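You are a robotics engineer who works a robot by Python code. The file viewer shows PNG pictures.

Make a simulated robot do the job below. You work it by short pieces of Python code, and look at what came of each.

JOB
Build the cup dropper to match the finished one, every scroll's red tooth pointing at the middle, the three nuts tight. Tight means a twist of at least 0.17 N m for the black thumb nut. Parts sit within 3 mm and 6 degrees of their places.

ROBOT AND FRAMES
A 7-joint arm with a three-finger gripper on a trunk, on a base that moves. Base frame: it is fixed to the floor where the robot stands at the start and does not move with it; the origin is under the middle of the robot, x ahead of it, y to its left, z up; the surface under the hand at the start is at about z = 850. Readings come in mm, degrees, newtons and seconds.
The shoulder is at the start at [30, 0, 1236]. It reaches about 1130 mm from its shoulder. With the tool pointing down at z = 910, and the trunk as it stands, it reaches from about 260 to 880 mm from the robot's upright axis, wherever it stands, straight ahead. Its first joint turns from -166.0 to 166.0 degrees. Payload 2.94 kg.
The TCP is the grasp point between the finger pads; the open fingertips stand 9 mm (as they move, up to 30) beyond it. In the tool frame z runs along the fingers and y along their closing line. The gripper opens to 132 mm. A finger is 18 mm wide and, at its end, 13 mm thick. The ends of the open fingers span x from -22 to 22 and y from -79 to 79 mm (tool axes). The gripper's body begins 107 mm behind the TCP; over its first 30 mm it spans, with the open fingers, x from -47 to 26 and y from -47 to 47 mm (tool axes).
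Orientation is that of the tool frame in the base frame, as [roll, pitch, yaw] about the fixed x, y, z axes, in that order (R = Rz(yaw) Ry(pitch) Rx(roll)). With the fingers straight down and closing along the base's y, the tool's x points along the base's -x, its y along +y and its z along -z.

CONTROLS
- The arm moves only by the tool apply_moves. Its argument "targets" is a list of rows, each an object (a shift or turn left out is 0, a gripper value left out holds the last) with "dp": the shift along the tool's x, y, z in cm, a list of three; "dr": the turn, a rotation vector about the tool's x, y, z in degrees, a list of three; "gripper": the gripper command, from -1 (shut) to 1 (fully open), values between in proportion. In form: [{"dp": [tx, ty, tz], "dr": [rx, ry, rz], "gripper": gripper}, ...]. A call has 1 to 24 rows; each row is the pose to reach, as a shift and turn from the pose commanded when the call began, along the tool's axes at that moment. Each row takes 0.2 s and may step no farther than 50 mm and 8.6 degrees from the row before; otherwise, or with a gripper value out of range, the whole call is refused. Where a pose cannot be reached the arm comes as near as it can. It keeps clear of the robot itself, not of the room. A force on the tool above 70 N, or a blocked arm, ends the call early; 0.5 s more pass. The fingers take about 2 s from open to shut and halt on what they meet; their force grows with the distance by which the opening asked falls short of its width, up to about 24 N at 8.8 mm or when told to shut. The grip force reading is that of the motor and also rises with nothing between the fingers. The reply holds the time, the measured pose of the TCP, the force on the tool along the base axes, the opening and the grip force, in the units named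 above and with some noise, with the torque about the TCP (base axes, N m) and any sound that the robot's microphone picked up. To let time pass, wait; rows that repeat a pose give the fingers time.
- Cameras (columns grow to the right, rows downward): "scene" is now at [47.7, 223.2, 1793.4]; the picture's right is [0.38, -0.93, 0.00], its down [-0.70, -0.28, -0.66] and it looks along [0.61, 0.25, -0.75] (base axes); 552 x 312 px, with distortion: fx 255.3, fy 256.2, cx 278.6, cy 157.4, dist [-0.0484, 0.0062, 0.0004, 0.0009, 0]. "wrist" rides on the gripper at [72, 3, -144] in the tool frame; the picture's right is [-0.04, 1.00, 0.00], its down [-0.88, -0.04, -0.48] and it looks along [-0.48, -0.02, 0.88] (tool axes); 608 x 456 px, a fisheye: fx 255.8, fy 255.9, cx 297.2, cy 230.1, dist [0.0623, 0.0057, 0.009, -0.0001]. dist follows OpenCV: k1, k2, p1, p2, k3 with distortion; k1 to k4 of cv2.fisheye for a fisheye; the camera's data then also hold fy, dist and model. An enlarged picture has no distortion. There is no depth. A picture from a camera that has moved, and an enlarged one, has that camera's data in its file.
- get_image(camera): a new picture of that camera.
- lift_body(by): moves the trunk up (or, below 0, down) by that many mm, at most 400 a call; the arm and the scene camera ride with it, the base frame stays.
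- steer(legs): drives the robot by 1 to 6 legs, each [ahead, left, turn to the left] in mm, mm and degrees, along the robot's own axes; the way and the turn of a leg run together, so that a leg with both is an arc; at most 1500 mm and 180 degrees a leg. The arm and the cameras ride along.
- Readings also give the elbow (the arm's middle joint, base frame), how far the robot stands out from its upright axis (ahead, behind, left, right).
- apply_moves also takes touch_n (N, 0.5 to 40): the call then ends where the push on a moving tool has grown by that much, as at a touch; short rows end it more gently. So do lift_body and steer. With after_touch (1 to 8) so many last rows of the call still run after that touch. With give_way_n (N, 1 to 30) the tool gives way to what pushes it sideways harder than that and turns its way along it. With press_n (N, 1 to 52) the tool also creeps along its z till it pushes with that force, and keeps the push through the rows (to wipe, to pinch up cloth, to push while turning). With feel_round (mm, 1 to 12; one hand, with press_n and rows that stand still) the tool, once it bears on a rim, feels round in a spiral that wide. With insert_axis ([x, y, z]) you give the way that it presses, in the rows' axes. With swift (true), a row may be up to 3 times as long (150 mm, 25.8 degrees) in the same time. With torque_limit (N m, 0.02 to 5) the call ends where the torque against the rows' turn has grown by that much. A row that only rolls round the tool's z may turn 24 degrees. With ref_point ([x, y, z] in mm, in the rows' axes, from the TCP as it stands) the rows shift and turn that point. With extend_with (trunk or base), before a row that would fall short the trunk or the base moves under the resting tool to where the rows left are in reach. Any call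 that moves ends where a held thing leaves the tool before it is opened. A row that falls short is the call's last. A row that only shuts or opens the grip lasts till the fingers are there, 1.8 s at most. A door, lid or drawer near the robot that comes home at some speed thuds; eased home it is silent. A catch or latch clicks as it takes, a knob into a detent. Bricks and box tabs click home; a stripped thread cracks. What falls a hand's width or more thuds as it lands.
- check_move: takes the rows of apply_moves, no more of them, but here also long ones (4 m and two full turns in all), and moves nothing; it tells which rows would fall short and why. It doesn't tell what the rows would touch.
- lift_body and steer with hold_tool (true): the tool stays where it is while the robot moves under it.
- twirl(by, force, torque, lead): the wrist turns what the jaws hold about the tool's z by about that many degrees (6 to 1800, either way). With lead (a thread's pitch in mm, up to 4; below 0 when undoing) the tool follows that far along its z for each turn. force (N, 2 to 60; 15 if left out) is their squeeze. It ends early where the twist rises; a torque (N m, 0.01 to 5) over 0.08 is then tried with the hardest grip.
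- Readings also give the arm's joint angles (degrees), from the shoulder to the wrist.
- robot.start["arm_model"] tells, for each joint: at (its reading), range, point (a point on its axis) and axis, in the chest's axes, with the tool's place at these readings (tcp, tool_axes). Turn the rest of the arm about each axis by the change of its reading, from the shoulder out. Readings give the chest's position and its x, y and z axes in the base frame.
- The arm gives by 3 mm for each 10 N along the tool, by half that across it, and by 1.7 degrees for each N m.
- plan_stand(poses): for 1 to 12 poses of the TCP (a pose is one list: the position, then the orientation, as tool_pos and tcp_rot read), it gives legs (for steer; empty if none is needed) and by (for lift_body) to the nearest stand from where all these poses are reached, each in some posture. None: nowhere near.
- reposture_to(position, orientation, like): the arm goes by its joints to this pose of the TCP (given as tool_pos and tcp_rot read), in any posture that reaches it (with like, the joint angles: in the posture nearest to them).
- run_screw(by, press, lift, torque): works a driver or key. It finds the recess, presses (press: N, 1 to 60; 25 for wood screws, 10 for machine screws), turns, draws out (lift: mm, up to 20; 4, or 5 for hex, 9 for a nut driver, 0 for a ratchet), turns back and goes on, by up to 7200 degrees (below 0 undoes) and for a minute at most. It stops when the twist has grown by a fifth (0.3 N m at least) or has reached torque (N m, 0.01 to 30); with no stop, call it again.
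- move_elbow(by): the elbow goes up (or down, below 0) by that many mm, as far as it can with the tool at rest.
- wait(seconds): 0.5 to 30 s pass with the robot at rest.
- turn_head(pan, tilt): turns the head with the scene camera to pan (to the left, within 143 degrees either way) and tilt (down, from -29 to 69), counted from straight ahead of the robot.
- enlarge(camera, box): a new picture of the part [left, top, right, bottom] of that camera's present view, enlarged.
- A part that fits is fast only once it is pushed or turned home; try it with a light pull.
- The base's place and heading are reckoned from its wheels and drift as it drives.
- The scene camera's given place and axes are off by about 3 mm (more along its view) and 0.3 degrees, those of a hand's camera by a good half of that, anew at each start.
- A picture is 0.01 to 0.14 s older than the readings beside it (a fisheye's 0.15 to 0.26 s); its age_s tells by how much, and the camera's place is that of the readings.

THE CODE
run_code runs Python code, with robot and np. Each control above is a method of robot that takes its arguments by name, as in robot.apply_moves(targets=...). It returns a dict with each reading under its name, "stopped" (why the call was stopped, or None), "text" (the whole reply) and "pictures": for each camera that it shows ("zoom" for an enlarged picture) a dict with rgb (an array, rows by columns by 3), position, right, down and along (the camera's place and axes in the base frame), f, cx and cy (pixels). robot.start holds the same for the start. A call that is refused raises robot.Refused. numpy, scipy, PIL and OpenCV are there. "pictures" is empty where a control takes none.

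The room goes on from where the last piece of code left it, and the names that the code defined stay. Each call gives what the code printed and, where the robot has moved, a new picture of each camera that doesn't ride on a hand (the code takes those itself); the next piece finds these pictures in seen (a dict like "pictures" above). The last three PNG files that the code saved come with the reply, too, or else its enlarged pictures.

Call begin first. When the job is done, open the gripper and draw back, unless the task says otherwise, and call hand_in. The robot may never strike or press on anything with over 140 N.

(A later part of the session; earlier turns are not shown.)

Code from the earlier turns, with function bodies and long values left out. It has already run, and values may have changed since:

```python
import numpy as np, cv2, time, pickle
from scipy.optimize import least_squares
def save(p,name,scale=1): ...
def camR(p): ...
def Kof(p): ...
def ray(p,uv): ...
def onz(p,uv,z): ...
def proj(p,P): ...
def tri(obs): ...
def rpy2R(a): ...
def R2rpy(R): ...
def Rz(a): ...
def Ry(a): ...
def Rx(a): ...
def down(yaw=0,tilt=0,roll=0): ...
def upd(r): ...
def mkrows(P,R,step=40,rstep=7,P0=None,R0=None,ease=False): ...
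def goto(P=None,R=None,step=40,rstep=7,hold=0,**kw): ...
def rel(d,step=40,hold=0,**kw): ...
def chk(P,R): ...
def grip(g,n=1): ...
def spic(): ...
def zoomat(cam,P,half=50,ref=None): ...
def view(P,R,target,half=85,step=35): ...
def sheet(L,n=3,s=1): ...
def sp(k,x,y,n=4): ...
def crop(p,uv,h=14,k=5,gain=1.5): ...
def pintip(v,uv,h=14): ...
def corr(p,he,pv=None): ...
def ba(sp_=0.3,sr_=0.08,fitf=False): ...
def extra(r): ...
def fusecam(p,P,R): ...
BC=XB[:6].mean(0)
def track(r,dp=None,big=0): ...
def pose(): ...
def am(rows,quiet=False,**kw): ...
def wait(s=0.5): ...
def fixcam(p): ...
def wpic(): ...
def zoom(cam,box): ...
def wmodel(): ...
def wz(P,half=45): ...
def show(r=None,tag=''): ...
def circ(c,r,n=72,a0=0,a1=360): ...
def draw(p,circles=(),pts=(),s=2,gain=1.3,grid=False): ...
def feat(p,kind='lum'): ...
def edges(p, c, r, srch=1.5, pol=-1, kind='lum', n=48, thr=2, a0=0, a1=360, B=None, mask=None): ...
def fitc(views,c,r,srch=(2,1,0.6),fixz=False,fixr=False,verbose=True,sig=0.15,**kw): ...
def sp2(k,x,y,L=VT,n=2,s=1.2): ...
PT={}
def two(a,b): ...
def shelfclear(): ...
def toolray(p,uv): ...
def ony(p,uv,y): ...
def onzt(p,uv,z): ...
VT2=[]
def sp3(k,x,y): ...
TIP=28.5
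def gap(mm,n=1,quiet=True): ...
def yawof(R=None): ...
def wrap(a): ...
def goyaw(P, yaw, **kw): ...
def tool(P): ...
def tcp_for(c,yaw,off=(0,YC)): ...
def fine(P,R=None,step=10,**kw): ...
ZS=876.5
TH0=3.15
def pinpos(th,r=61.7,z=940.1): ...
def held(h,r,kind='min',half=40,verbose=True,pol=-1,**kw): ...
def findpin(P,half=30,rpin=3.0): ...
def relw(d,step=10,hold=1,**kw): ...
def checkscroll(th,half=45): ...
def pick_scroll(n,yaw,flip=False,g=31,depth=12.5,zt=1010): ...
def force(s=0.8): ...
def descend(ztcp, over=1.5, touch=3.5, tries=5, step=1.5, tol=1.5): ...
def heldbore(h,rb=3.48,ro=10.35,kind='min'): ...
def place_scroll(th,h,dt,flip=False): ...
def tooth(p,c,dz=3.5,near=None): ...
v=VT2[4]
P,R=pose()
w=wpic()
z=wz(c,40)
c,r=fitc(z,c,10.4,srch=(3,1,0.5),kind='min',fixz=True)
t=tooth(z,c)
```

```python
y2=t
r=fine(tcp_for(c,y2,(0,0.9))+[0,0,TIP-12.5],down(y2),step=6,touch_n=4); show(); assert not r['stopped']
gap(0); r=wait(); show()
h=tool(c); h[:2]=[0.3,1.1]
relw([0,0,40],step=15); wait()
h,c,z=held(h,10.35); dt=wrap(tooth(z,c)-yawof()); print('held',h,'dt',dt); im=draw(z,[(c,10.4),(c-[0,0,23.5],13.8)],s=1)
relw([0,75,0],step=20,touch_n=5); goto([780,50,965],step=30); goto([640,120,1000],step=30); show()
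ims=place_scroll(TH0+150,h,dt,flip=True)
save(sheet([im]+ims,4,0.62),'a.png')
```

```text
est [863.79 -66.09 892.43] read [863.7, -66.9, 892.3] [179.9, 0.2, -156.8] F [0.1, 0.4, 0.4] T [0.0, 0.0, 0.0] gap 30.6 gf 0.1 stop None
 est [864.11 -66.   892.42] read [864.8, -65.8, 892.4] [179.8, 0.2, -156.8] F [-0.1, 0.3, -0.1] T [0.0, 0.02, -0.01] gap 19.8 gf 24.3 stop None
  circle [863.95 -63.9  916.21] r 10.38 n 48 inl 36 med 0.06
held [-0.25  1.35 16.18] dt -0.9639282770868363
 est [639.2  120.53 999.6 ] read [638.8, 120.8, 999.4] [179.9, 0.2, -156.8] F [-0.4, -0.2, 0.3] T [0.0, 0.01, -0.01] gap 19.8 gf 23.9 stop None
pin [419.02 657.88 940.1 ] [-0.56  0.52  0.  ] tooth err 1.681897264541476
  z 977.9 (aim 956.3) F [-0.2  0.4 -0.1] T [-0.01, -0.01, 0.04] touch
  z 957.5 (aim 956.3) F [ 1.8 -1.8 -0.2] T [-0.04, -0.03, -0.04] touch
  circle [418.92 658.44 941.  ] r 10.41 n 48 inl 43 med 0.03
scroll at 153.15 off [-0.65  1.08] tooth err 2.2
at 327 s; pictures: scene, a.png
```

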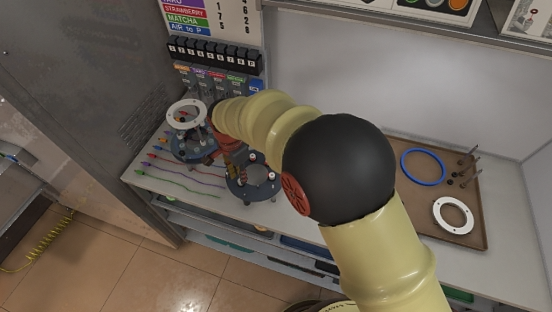

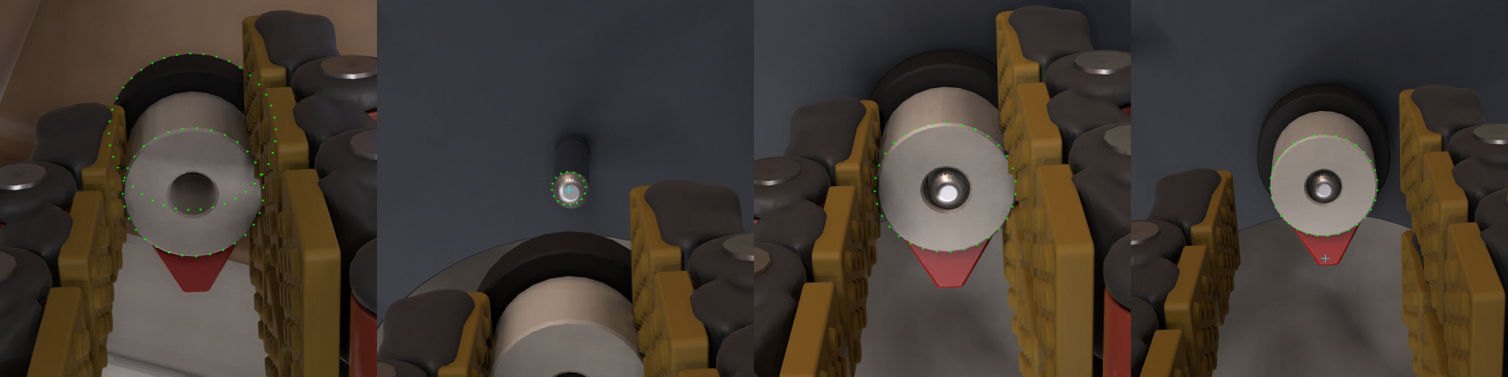

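```python
def pick_round(c,ro,yaw,depth,g,kind='min',zt=1010,hy=1.1,thr=2,travel=True):
    c=np.array(c,float); c0=c.copy()
    if travel:
        P,R=pose()
        if P[1]>450: goto([P[0],P[1],max(P[2],1025)])
        gap(g); goyaw(np.r_[tcp_for(c,yaw)[:2],zt],yaw)
    fine(tcp_for(c,yaw)+[0,0,TIP+18],down(yaw),step=20); wait()
    z=wz(c,36); c,r=fitc(z,c,ro,srch=(2.5,1,0.5),kind=kind,fixz=True,thr=thr); im0=draw(z,[(c,r)],s=1)
    if not (abs(r-ro)<0.35 and np.linalg.norm(c[:2]-c0[:2])<4): save(im0,'a.png'); raise Exception('fit')
    r=fine(tcp_for(c,yaw,(0,hy-0.2))+[0,0,TIP-depth],down(yaw),step=8,touch_n=5); assert not r['stopped']
    gap(0); r=wait(); show()
    h=tool(c); h[:2]=[0.1,hy]
    relw([0,0,50],step=15); wait()
    h,c,z=held(h,ro,kind=kind,half=36,thr=thr); print('held',h)
    return h,[im0,draw(z,[(c,ro)],s=1)]
def studpos(k): return np.r_[BC[:2]+Rz(TH0+120*k)[:2,0]*95.7,962.0]
c=PT['sp1'][0].copy(); c[2]=880.5
h,ims=pick_round(c,6.63,-87,15,24,hy=1.6)
th=TH0; yaw=th; Pp=studpos(0)
P,R=pose(); goto([P[0],P[1],1040])
goyaw(tcp_for(Pp,yaw,h[:2])+[0,0,80]+Rz(yaw)[:,0]*8,yaw)
fine(tcp_for(Pp,yaw,h[:2])+[0,0,h[2]+27.5+20]+Rz(yaw)[:,0]*8,down(yaw)); wait()
h,c,z1=held(h,6.63,half=30); print(h)
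z=wz(Pp,20); Q,r=fitc(z,Pp,2.3,srch=(1.2,0.6,0.4),pol=0,fixz=True)
save(sheet(ims+[draw(z1,[(c,6.63),(c-[0,0,27.5],6.63)],s=1),draw(z,[(Q,r)],[Pp],s=1)],2,1),'a.png')
```

```text
circle [589.8  247.68 880.5 ] r 6.58 n 48 inl 42 med 0.02
 est [588.41 248.51 894.  ] read [588.3, 249.3, 894.2] [180.0, 0.0, 93.2] F [-0.9, 0.8, 0.5] T [0.02, 0.0, 0.01] gap 12.5 gf 24.0 stop None
  circle [589.76 248.17 930.6 ] r 6.56 n 47 inl 46 med 0.01
held [-0.84  1.23 13.79]
  circle [ 579.1   635.94 1006.91] r 6.57 n 48 inl 38 med 0.02
[-0.91  1.21 14.14]
  circle [569.62 634.8  962.  ] r 2.56 n 48 inl 41 med 0.12
at 347 s; pictures: scene, a.png
```

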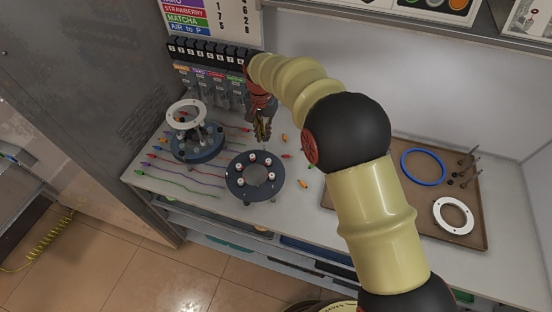

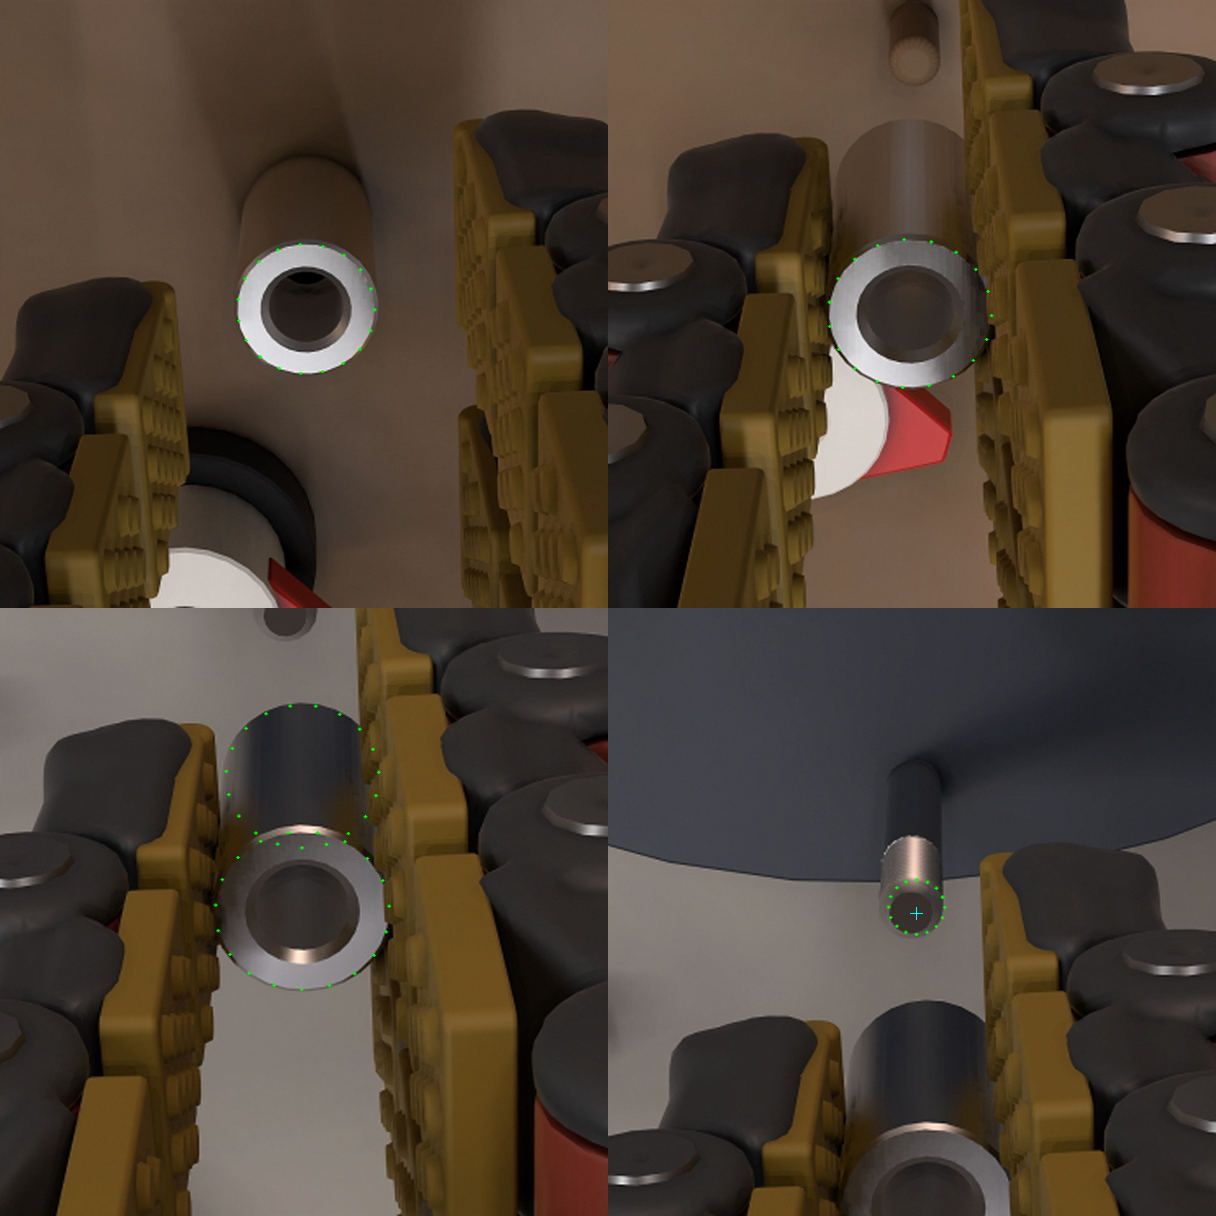

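```python
def ortho(p,c,half,res=20):
    n=int(half*res); g=np.arange(-n,n+1)/res; X,Y=np.meshgrid(g,g)
    uv=proj(p,np.c_[c[0]+X.ravel(),c[1]+Y.ravel(),np.full(X.size,c[2])]).reshape(2*n+1,2*n+1,2).astype(np.float32)
    return cv2.remap(p['rgb'],uv[...,0],uv[...,1],cv2.INTER_CUBIC),g
def finddisc(p,c,radii=(1.9,2.0,2.1,2.2),half=5.5,res=20,lim=2.5):
    im,g=ortho(p,c,half,res); a=cv2.GaussianBlur(im.astype(np.float32).mean(2),(0,0),2)
    gx=cv2.Sobel(a,-1,1,0)/8; gy=cv2.Sobel(a,-1,0,1)/8; m=np.hypot(gx,gy); w=1/(m+0.35)
    best=None
    for r in radii:
        n=int(r*res)+3; yy,xx=np.mgrid[-n:n+1,-n:n+1]; rr=np.hypot(xx,yy)+1e-6
        ring=np.exp(-(rr-r*res)**2/2).astype(np.float32); ring/=ring.sum(); inn=(rr<r*res-7).astype(np.float32); inn/=inn.sum()
        c2=((gx*gx-gy*gy)*w*w); s2=(2*gx*gy*w*w)
        sc=cv2.filter2D(c2,-1,(ring*(xx*xx-yy*yy)/rr**2).astype(np.float32))+cv2.filter2D(s2,-1,(ring*2*xx*yy/rr**2).astype(np.float32))-1.0*cv2.filter2D(m*w,-1,inn)
        sc[np.hypot(*np.meshgrid(g,g))>lim]=-9
        i,j=np.unravel_index(np.argmax(sc),sc.shape)
        if best is None or sc[i,j]>best[0]: best=(sc[i,j],np.array([c[0]+g[j],c[1]+g[i],c[2]]),r)
    return best[1],best[2],best[0]
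Q,r,sc=finddisc(z,Pp); print(Q,r,sc,onz(z,(302,304),962))
d=Q-c; relw([d[0],d[1],d[2]+27.5+4]); wait()
ok=descend(916.5+27.5+h[2]); print(ok)
h2,c,z2=held(h,6.6,half=30); save(draw(z2,[(c,6.6)],s=1),'a.png'); print(h2)
```

```text
[570.13 634.3  962.  ] 1.9 0.56275827 [570.13 634.24 962.  ]
  z 975.4 (aim 958.1) F [ 0.3  0.  -0.1] T [0.02, 0.0, -0.01] 
  z 958.5 (aim 958.1) F [-1.1  0.4  0.1] T [0.0, -0.01, -0.04] touch
True
  circle [570.02 634.05 944.36] r 6.74 n 43 inl 31 med 0.15
[-0.64  1.34 14.27]
at 358 s; pictures: scene, a.png
```

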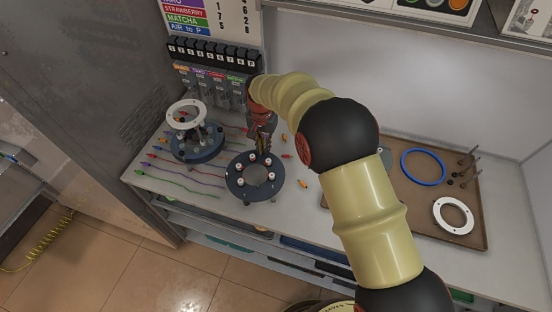

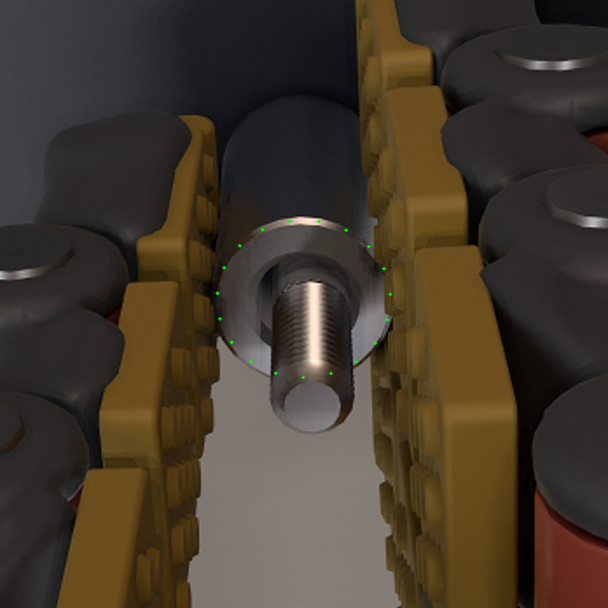

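```python
gap(24); relw([0,0,55],step=15)
h,dt,im=pick_scroll('sE',-7,flip=True)
ims=place_scroll(TH0+210,h,dt+1.5,flip=True)
save(sheet([im]+ims,4,0.62),'a.png')
```

```text
>> mean force: [0.0, 0.29, -0.04]
  circle [576.1  209.93 876.5 ] r 10.42 n 48 inl 48 med 0.02
 est [575.35 208.92 892.66] read [574.9, 208.4, 893.5] [179.8, 0.3, 166.0] F [0.2, -0.4, -0.8] T [-0.01, -0.01, 0.01] gap 19.5 gf 23.8 stop None
  circle [577.42 209.42 926.93] r 10.35 n 48 inl 38 med 0.08
held [-0.6   1.2  16.17] dt -1.3352086355289998
pin [422.21 595.11 940.1 ] [-0.76 -0.64  0.  ] tooth err 0.40233105239769884
  z 956.4 (aim 956.2) F [0.  0.  0.1] T [0.03, -0.04, 0.02] touch
  circle [421.81 595.76 941.  ] r 10.42 n 48 inl 47 med 0.02
scroll at 213.15 off [-1.15  0.01] tooth err 0.5
at 386 s; pictures: scene, a.png
```

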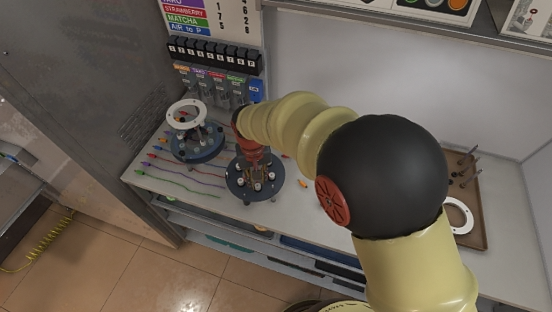

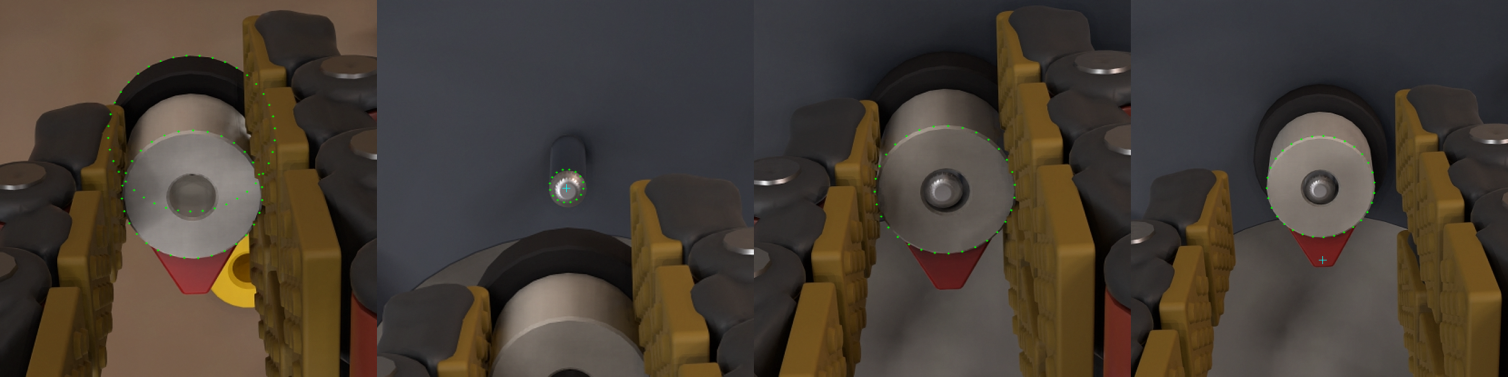

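```python
P,R=pose(); goto([P[0],P[1],1030]); gap(24)
RC=np.array([773.3,46.5,865.5]); phi=135; yaw=45
G=RC+Rz(phi)[:,0]*81.3
goyaw([640,170,1000],yaw)
goto(tcp_for(G,yaw)+[0,0,TIP+20],down(yaw),step=25,hold=1); wait(); print(shelfclear())
z=zoom('wrist',[110,90,360,340])
c,r=fitc(z,RC,76.5,srch=(3,1,0.6),kind='blue',pol=1,n=120,fixz=True)
c2,r2=fitc(z,c,86,srch=(2,1,0.6),kind='blue',pol=-1,n=120,fixz=True)
save(draw(z,[(c,r),(c2,r2)],s=2),'a.png')
```

```text
88
  circle [773.23  46.73 865.5 ] r 76.53 n 110 inl 108 med 0.03
  circle [773.84  46.71 865.5 ] r 86.24 n 110 inl 109 med 0.04
at 394 s; pictures: scene, a.png
```

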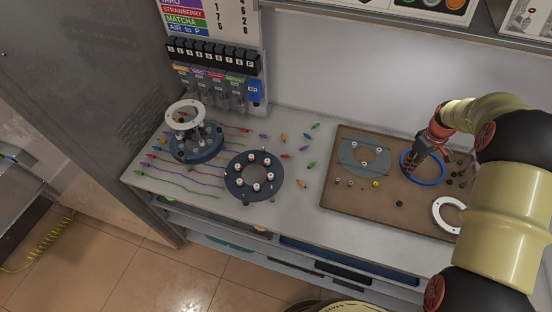

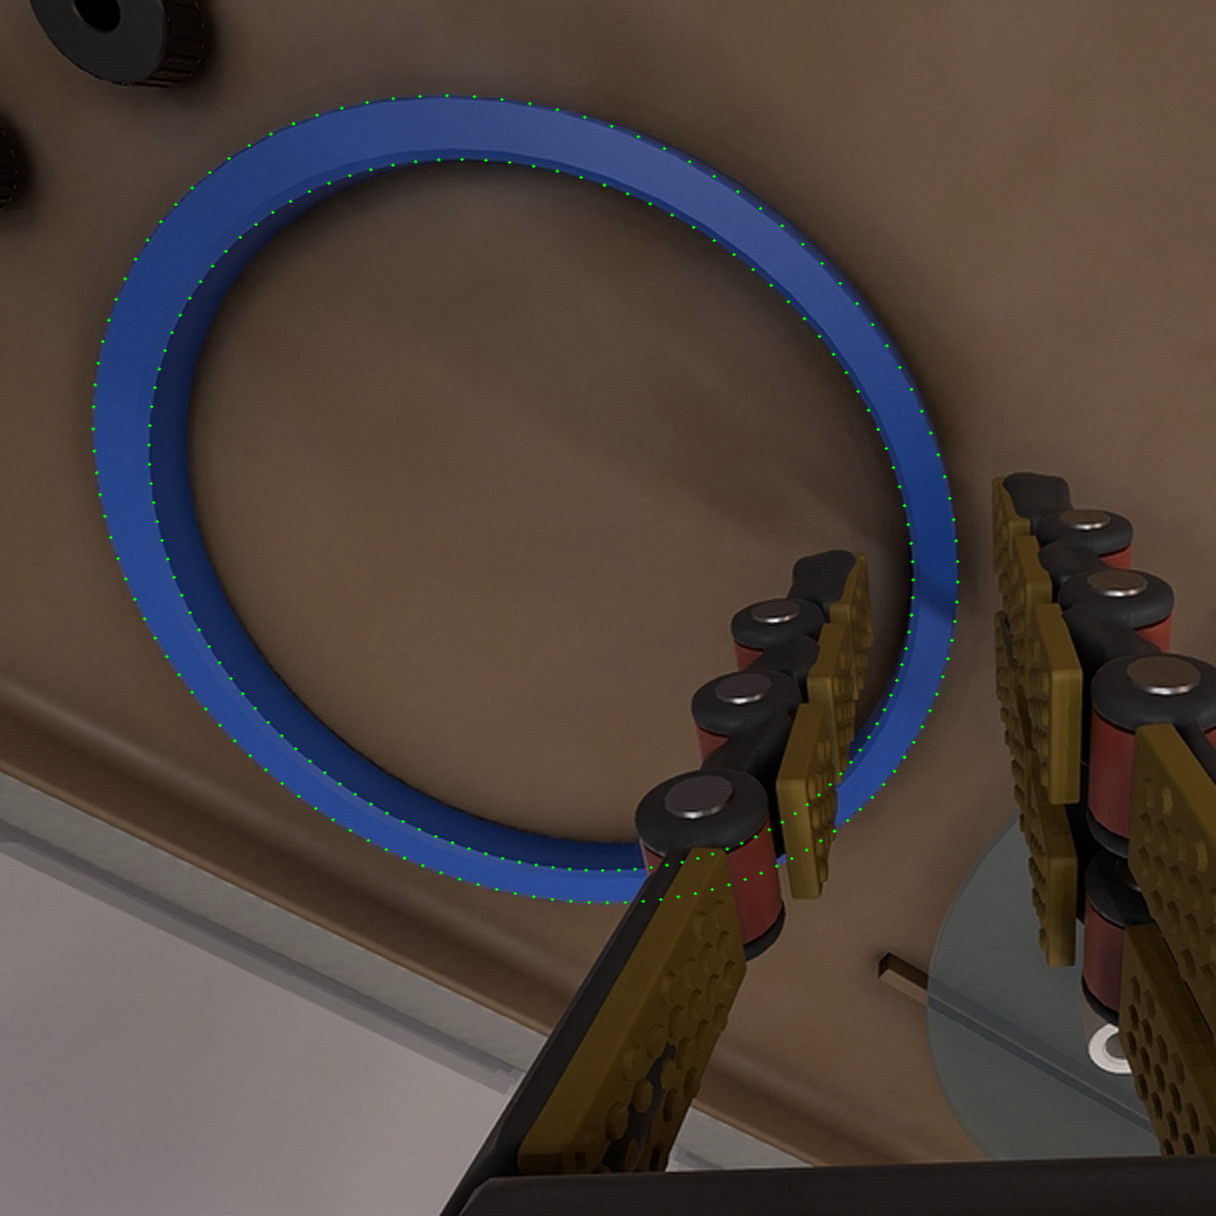

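```python
def ringpose(p,c,n,specs,srch=(2.5,1,0.6),verbose=True):
    # specs: list of (r, dz, pol, kind); free centre and normal
    c=np.array(c,float); n=np.array(n,float)
    def basis(n):
        n=n/np.linalg.norm(n); a=np.cross([0,1,0],n); a/=np.linalg.norm(a); return np.c_[a,np.cross(n,a),n]
    o=np.asarray(p['position'])
    for s in srch:
        B=basis(n); E=[(ray(p,e),r,dz) for e,r,dz in [(edges(p,c+B[:,2]*dz,r,s,pol=pol,kind=kind,n=150,B=B),r,dz) for r,dz,pol,kind in specs] if len(e)>3]
        def f(x):
            nn=np.array([x[3],x[4],1]); nn/=np.linalg.norm(nn); out=[]
            for d,r,dz in E:
                cc=x[:3]+nn*dz; Q=o+d*(((cc-o)@nn)/(d@nn))[:,None]; out.append(np.linalg.norm(Q-cc,axis=1)-r)
            return np.concatenate(out)
        so=least_squares(f,np.r_[c,n[:2]/n[2]],loss='cauchy',f_scale=max(0.12,s/5)); c=so.x[:3]; n=np.array([so.x[3],so.x[4],1]); n/=np.linalg.norm(n)
    res=np.abs(f(so.x))
    if verbose: print('  ring c',c,'tilt deg',np.degrees(n[:2]),'n',len(res),'inl',int((res<0.25).sum()),'med %.2f'%np.median(res))
    return c,n
RS=[(76.53,0,1,'blue'),(86.24,0,-1,'blue')]
RC=(c+c2)/2; print(ringpose(z,RC,[0,0,1],RS))
G=RC+Rz(phi)[:,0]*81.2
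fine(tcp_for(G,yaw)+[0,0,TIP-6],down(yaw),step=8,touch_n=5); show()
r=relw([0,0,-10],step=1,hold=0,touch_n=2.5); show(r)
relw([0,0,1.5]); gap(0); wait(); show()
z0=zoom('wrist',[90,80,350,340]); c0,n0=ringpose(z0,RC,[0,0,1],RS); hr=tool(c0); print(hr)
relw([0,0,40],step=8); wait(1); show()
P,R=pose(); z1=zoom('wrist',[90,80,350,340]); c1,n1=ringpose(z1,P+R@hr,[0,0,1],RS,srch=(4,2,1,0.6)); print(tool(c1),R.T@n1)
save(sheet([z0,z1],2,1.2),'a.png')
```

```text
ring c [773.4   46.65 865.11] tilt deg [-0.51  0.05] n 273 inl 258 med 0.07
(array([773.4 ,  46.65, 865.11]), array([-0.01,  0.  ,  1.  ]))
 est [716.63 103.9  887.81] read [716.9, 104.1, 887.5] [179.9, -0.1, -134.7] F [0.3, -0.6, 0.9] T [0.01, 0.0, 0.0] gap 23.5 gf 0.1 stop None
 est [716.9 103.8 884. ] read [716.9, 103.8, 884.0] [179.8, -0.1, -134.7] F [0.9, -0.6, -0.4] T [-0.03, 0.0, -0.02] gap 23.5 gf 0.1 stop stopped in row 7: the force on the tool changed by as much as was asked; the commanded pose now lies on the row's line, as far along as the tool got
 est [716.85 104.01 884.86] read [716.9, 104.2, 884.5] [179.8, -0.1, -134.7] F [-0.3, -0.1, -0.2] T [0.0, -0.04, 0.01] gap 8.8 gf 24.0 stop None
  ring c [771.42  44.93 864.76] tilt deg [-0.52 -0.13] n 265 inl 230 med 0.09
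[  3.45 -80.51  20.14]
 est [717.25 103.97 925.09] read [717.6, 103.9, 924.9] [179.8, -0.1, -134.9] F [0.1, -0.4, -0.8] T [0.03, 0.07, -0.01] gap 8.8 gf 23.9 stop None
  ring c [772.14  44.65 904.29] tilt deg [-0.48 -0.04] n 263 inl 228 med 0.09
[  3.42 -80.55  20.58] [ 0.01  0.01 -1.  ]
at 402 s; pictures: scene, a.png
```

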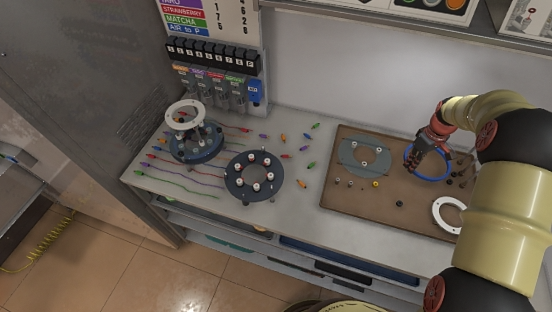

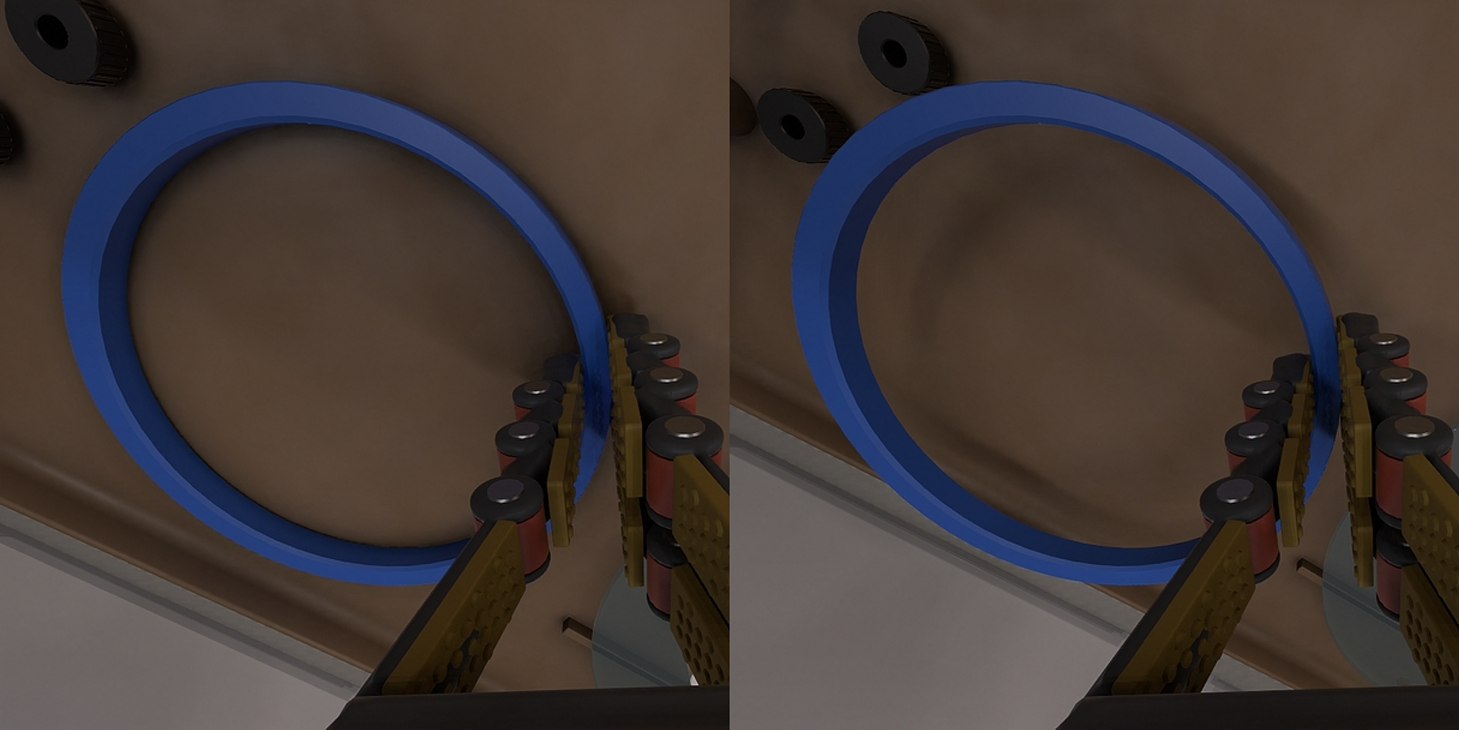

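```python
hr=tool(c1)
goto([660,170,990],step=20); goto([580,330,1030],step=25)
yaw=-27
T=np.r_[BC[:2],0]-down(yaw)@[hr[0],hr[1],0]
goyaw(T+[0,0,1030],yaw,step=25,rstep=5)
fine(T+[0,0,1003],down(yaw)); wait(); show()
def scrolls(z,verbose=True):
    out=[];an=[]
    for k in range(6):
        th=TH0+30+60*k; c=pinpos(th,z=940.5); u=proj(z,c)
        if not(15<u[0]<593 and 15<u[1]<593): out.append(None); an.append(None); continue
        c,r=fitc(z,c,10.42,srch=(2.5,1,0.5),kind='min',fixz=True,verbose=False,thr=3)
        if c is None: out.append(None); an.append(None); continue
        e=edges(z,c,r,0.5,kind='min',thr=3)
        good=abs(r-10.42)<0.3 and len(e)>30
        t=tooth(z,c,near=th+180)
        if verbose: print('  scroll',round(th),c[:2]-pinpos(th)[:2],'r %.2f'%r,len(e),'tooth',None if t is None else round(wrap(t-th-180),1),'' if good else 'BAD')
        out.append(c if good else None); an.append(t)
    return out,an
def ringcheck():
    P,R=pose(); z=zoom('wrist',[90,70,350,330]); c1,n1=ringpose(z,P+R@hr,[0,0,1],RS); sc,an=scrolls(z)
    off=np.mean([c[:2]-pinpos(TH0+30+60*k)[:2] for k,c in enumerate(sc) if c is not None],axis=0); print('scroll centre',BC[:2]+off,'ring - centre',c1[:2]-BC[:2]-off)
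    return z,c1,n1,sc,BC[:2]+off
z,c1,n1,sc,cen=ringcheck()
save(draw(z,[(c,10.4) for c in sc if c is not None]+[(c1,76.5),(c1,86.2)]),'a.png')
```

```text
est [ 513.64  700.65 1002.58] read [513.0, 701.4, 1002.3] [179.9, 0.1, 152.9] F [-0.2, -1.0, -0.4] T [0.06, -0.04, -0.01] gap 8.8 gf 23.9 stop None
  ring c [473.45 630.45 981.84] tilt deg [-0.55  0.36] n 243 inl 203 med 0.10
  scroll 33 [0.01 0.15] r 10.06 17 tooth 4.0 BAD
  scroll 93 [ 0.58 -0.08] r 10.37 40 tooth 2.1 
  scroll 153 [-0.08  0.49] r 10.34 48 tooth 2.6 
  scroll 213 [-0.04  0.04] r 10.33 48 tooth -0.8 
  scroll 273 [ 0.71 -0.3 ] r 10.38 48 tooth -1.9 
  scroll 333 [0.11 0.04] r 10.36 48 tooth -3.3 
scroll centre [474.88 629.53] ring - centre [-1.43  0.92]
at 412 s; pictures: scene, a.png
```

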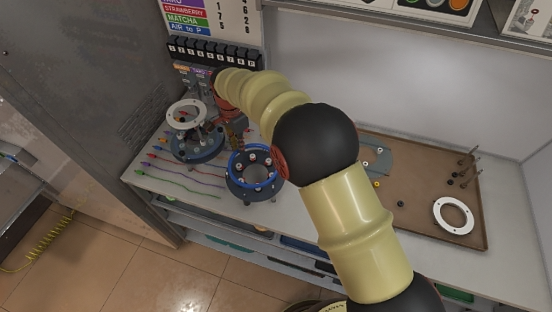

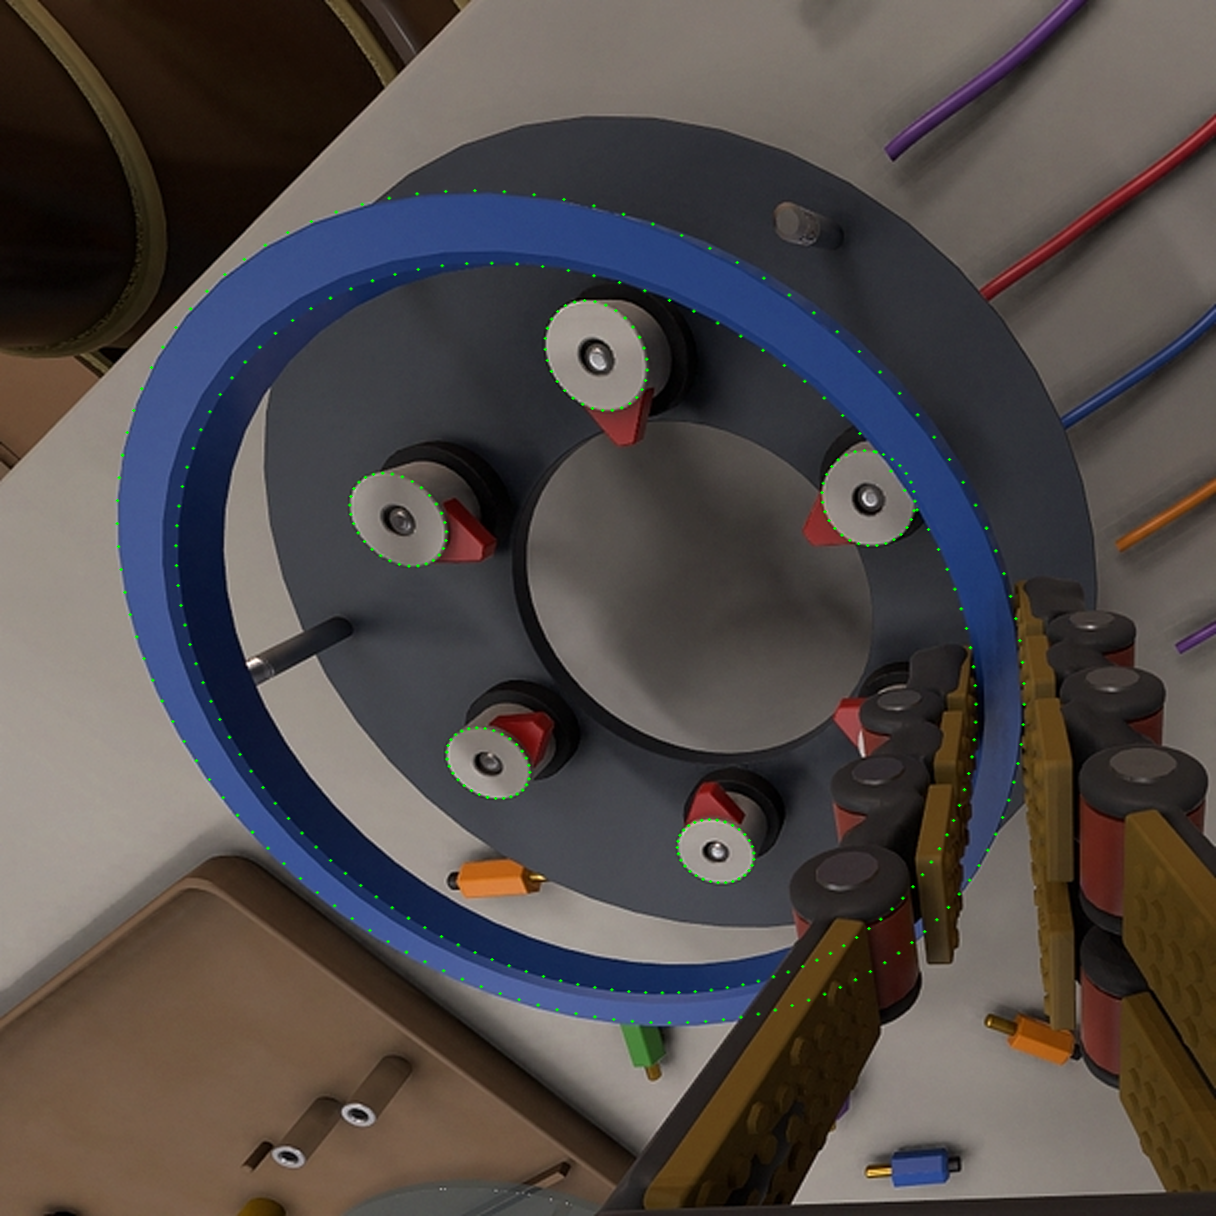

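```python
d=cen-c1[:2]; relw([d[0],d[1],-10])
r=relw([0,0,-29],step=3,hold=1,touch_n=3); wait(); show(r)
z,c1,n1,sc,cen=ringcheck()
save(draw(z,[(c,10.4) for c in sc if c is not None]+[(c1,76.5),(c1,86.2)]),'a.png')
```

```text
est [514.61 698.94 963.9 ] read [515.0, 698.6, 963.6] [180.0, 0.1, 152.9] F [-0.9, -0.9, -0.8] T [0.03, -0.02, 0.02] gap 8.8 gf 24.0 stop None
  ring c [474.38 628.9  942.83] tilt deg [-0.58  0.25] n 240 inl 202 med 0.08
  scroll 33 [0.37 0.18] r 9.42 18 tooth -1.0 BAD
  scroll 93 [0.15 0.15] r 10.30 48 tooth 2.2 
  scroll 153 [-0.43  0.75] r 10.30 48 tooth 2.5 
  scroll 213 [-0.42  0.25] r 10.27 48 tooth 2.3 
  scroll 273 [ 0.29 -0.21] r 10.32 48 tooth -3.1 
  scroll 333 [-0.14  0.17] r 10.32 48 tooth -1.5 
scroll centre [474.51 629.71] ring - centre [-0.13 -0.8 ]
at 416 s; pictures: scene, a.png
```

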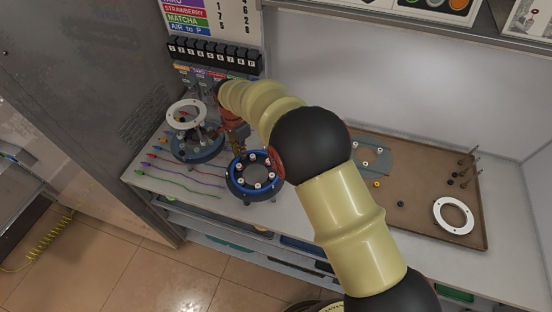

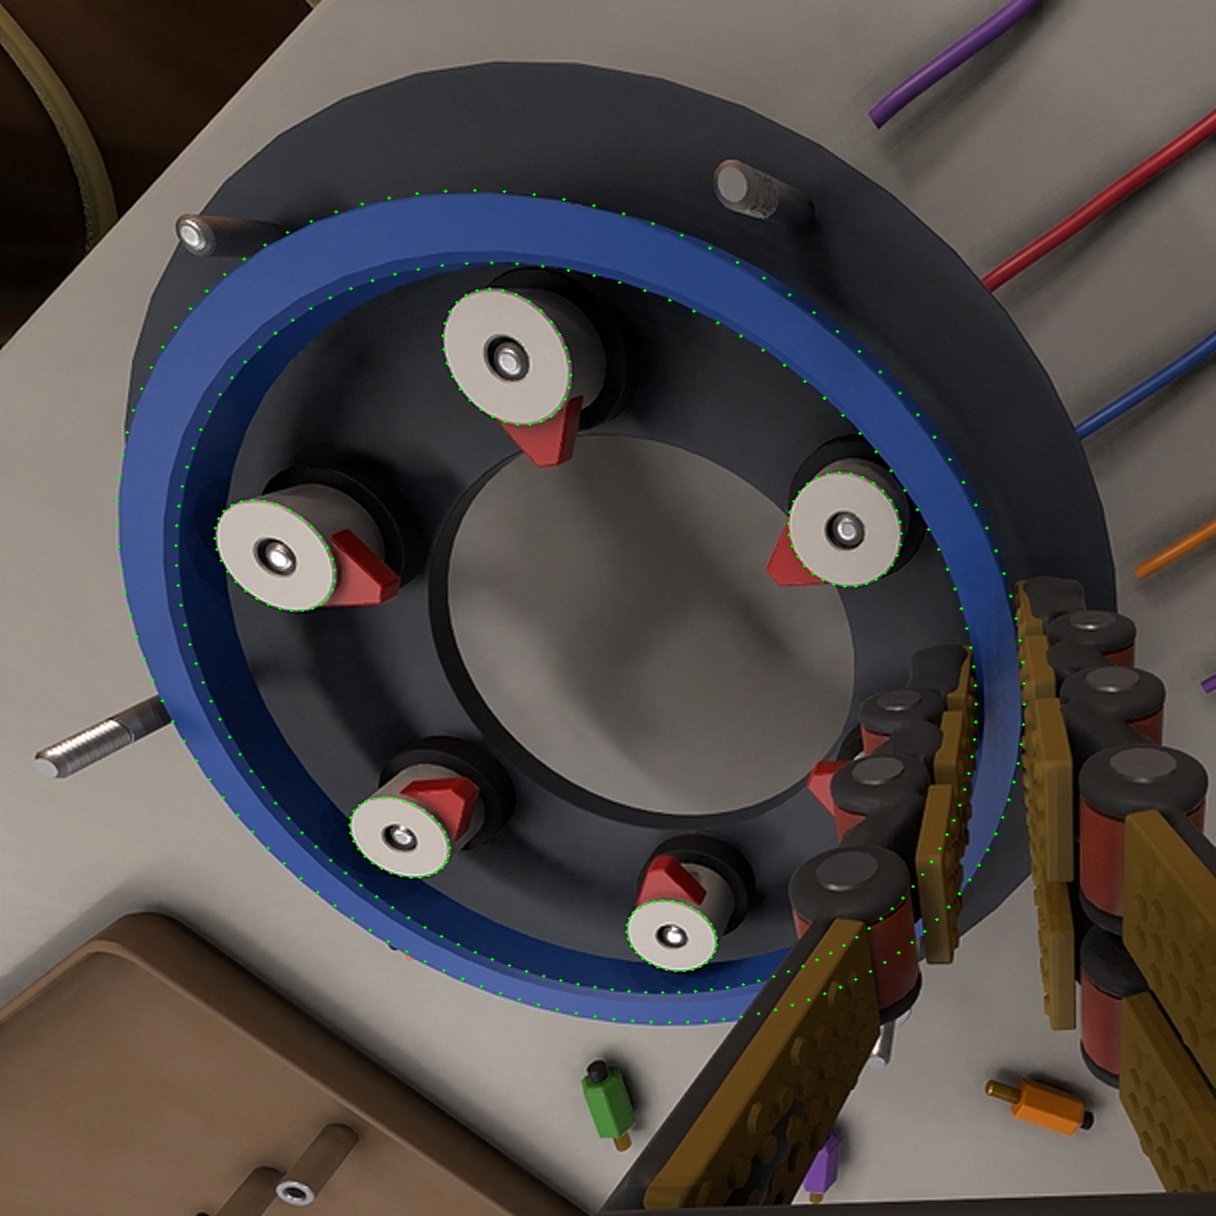

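```python
relw([0.25,0.75,0]); z,c1,n1,sc,cen=ringcheck()
r=relw([0,0,-8.5],step=1,hold=1,touch_n=2.5); wait(); show(r)
z,c1,n1,sc,cen=ringcheck()
save(draw(z,[(c1,76.5),(c1,86.2)]),'a.png')
```

```text
ring c [474.51 629.65 942.73] tilt deg [-0.53  0.32] n 240 inl 204 med 0.09
  scroll 33 [ 0.75 -0.57] r 10.24 8 tooth -7.9 BAD
  scroll 93 [0.24 0.89] r 10.28 48 tooth 2.2 
  scroll 153 [-0.32  1.46] r 10.27 48 tooth 2.9 
  scroll 213 [-0.31  0.96] r 10.30 48 tooth 1.4 
  scroll 273 [0.37 0.51] r 10.34 48 tooth -3.8 
  scroll 333 [-0.07  0.92] r 10.31 48 tooth -1.0 
scroll centre [474.61 630.44] ring - centre [-0.1  -0.79]
 est [514.43 699.76 955.09] read [514.7, 699.8, 955.0] [179.9, 0.1, 152.9] F [0.0, -0.7, -0.4] T [0.03, -0.07, 0.01] gap 8.8 gf 24.1 stop None
  ring c [474.7  629.8  934.25] tilt deg [-0.55  0.25] n 249 inl 211 med 0.08
  scroll 33 [0.23 0.08] r 9.98 16 tooth 0.6 BAD
  scroll 93 [0.19 0.33] r 10.33 48 tooth 2.1 
  scroll 153 [-0.32  0.97] r 10.35 48 tooth 1.4 
  scroll 213 [-0.22  0.58] r 10.41 48 tooth -1.0 
  scroll 273 [0.32 0.07] r 10.37 48 tooth -3.4 
  scroll 333 [-0.15  0.43] r 10.36 48 tooth -2.7 
scroll centre [474.59 629.97] ring - centre [ 0.11 -0.17]
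at 419 s; pictures: scene, a.png
```

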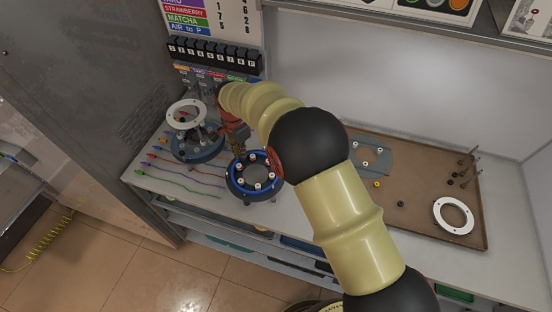

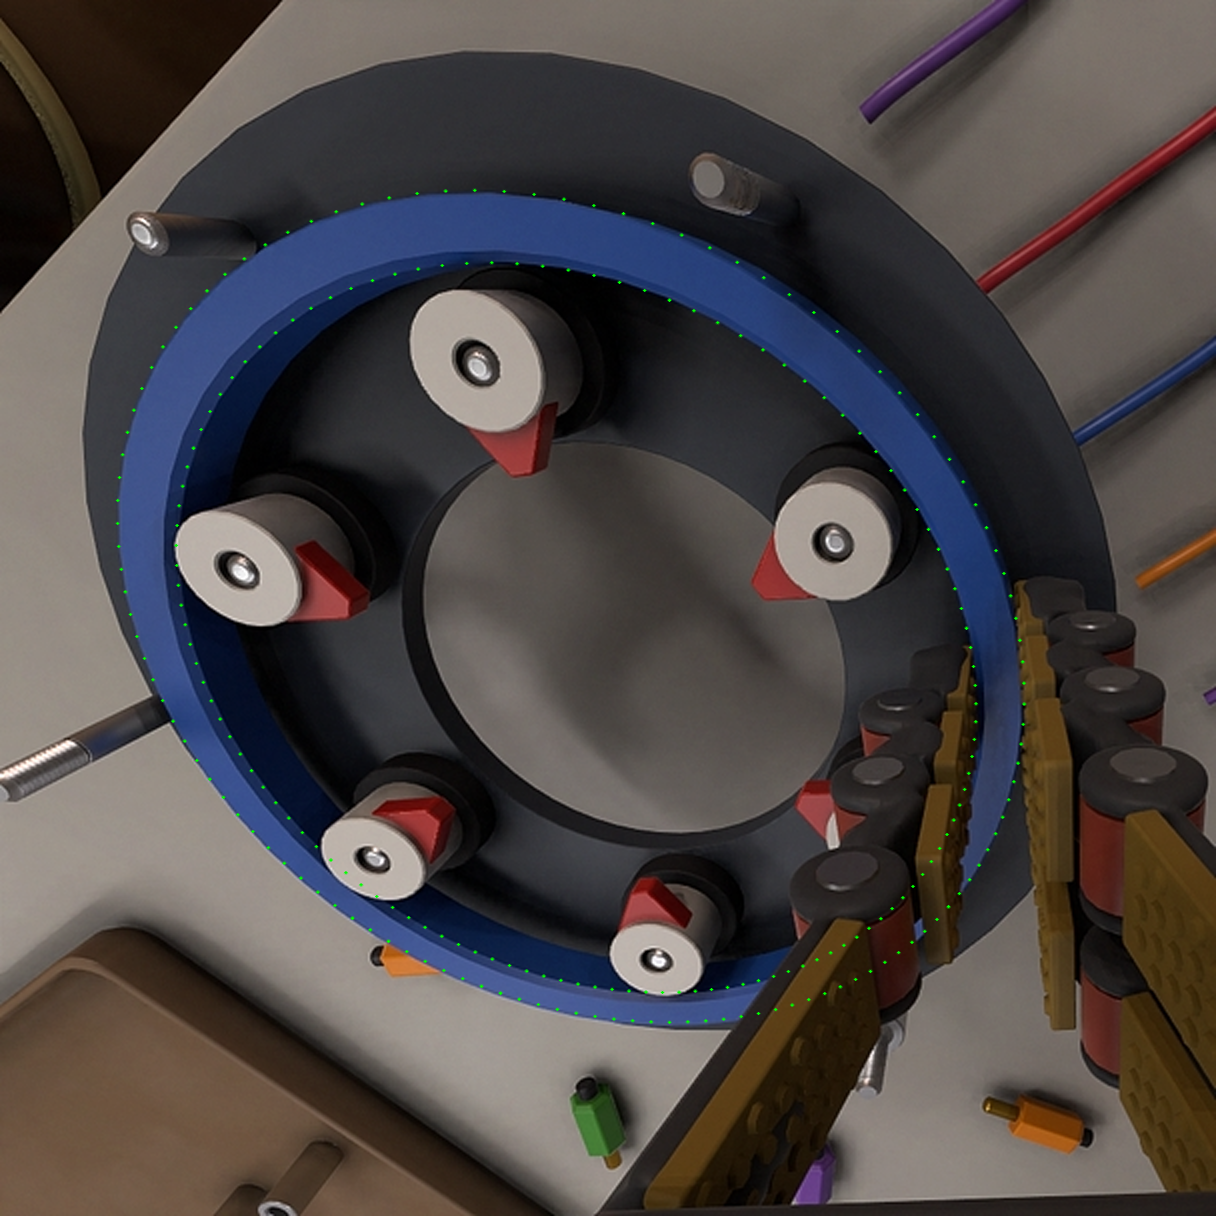

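```python
r=relw([0,0,-7],step=0.8,hold=0,touch_n=2.5); wait(); show(r)
z,c1,n1,sc,cen=ringcheck()
gap(18); wait(); relw([0,0,12],step=4); relw([0,0,50],step=15)
gap(70)
goto(np.r_[BC[:2]+[40,0],1040],down(0),hold=1); wait()
z=wz(np.r_[BC[:2],930],95); c1,n1=ringpose(z,np.r_[BC[:2],930],[0,0,1],RS); sc,an=scrolls(z)
save(draw(z,[(c1,76.5),(c1,86.2)]),'a.png')
```

```text
est [514.  699.8 949.3] read [514.0, 699.8, 949.3] [-179.8, 0.2, 152.9] F [0.1, 0.2, 0.8] T [0.01, -0.09, 0.03] gap 8.8 gf 24.3 stop stopped in row 9: the force on the tool changed by as much as was asked; the commanded pose now lies on the row's line, as far along as the tool got
  ring c [474.14 629.29 929.3 ] tilt deg [-0.17  0.62] n 240 inl 202 med 0.08
  scroll 33 [ 0.69 -1.15] r 10.09 15 tooth -2.5 BAD
  scroll 93 [ 0.19 -0.33] r 10.34 48 tooth 2.2 
  scroll 153 [-0.5  0.2] r 10.27 48 tooth 3.5 
  scroll 213 [-0.37 -0.19] r 10.46 48 tooth 2.5 
  scroll 273 [ 0.29 -0.96] r 10.43 48 tooth -4.5 
  scroll 333 [ 0.02 -0.66] r 10.37 48 tooth -1.4 
scroll centre [474.55 629.1 ] ring - centre [-0.41  0.19]
  ring c [474.15 629.67 928.52] tilt deg [-0.47  0.48] n 268 inl 266 med 0.05
  scroll 33 [ 0.05 -0.41] r 10.45 48 tooth -1.9 
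  scroll 93 [-0.15 -0.5 ] r 10.44 48 tooth -0.7 
  scroll 153 [-0.63  0.19] r 10.42 48 tooth 2.8 
  scroll 213 [-0.59 -0.13] r 10.41 48 tooth 1.1 
  scroll 273 [ 0.  -0.6] r 10.39 48 tooth 0.7 
  scroll 333 [-0.48 -0.27] r 10.41 48 tooth -0.4
at 430 s; pictures: scene, a.png
```

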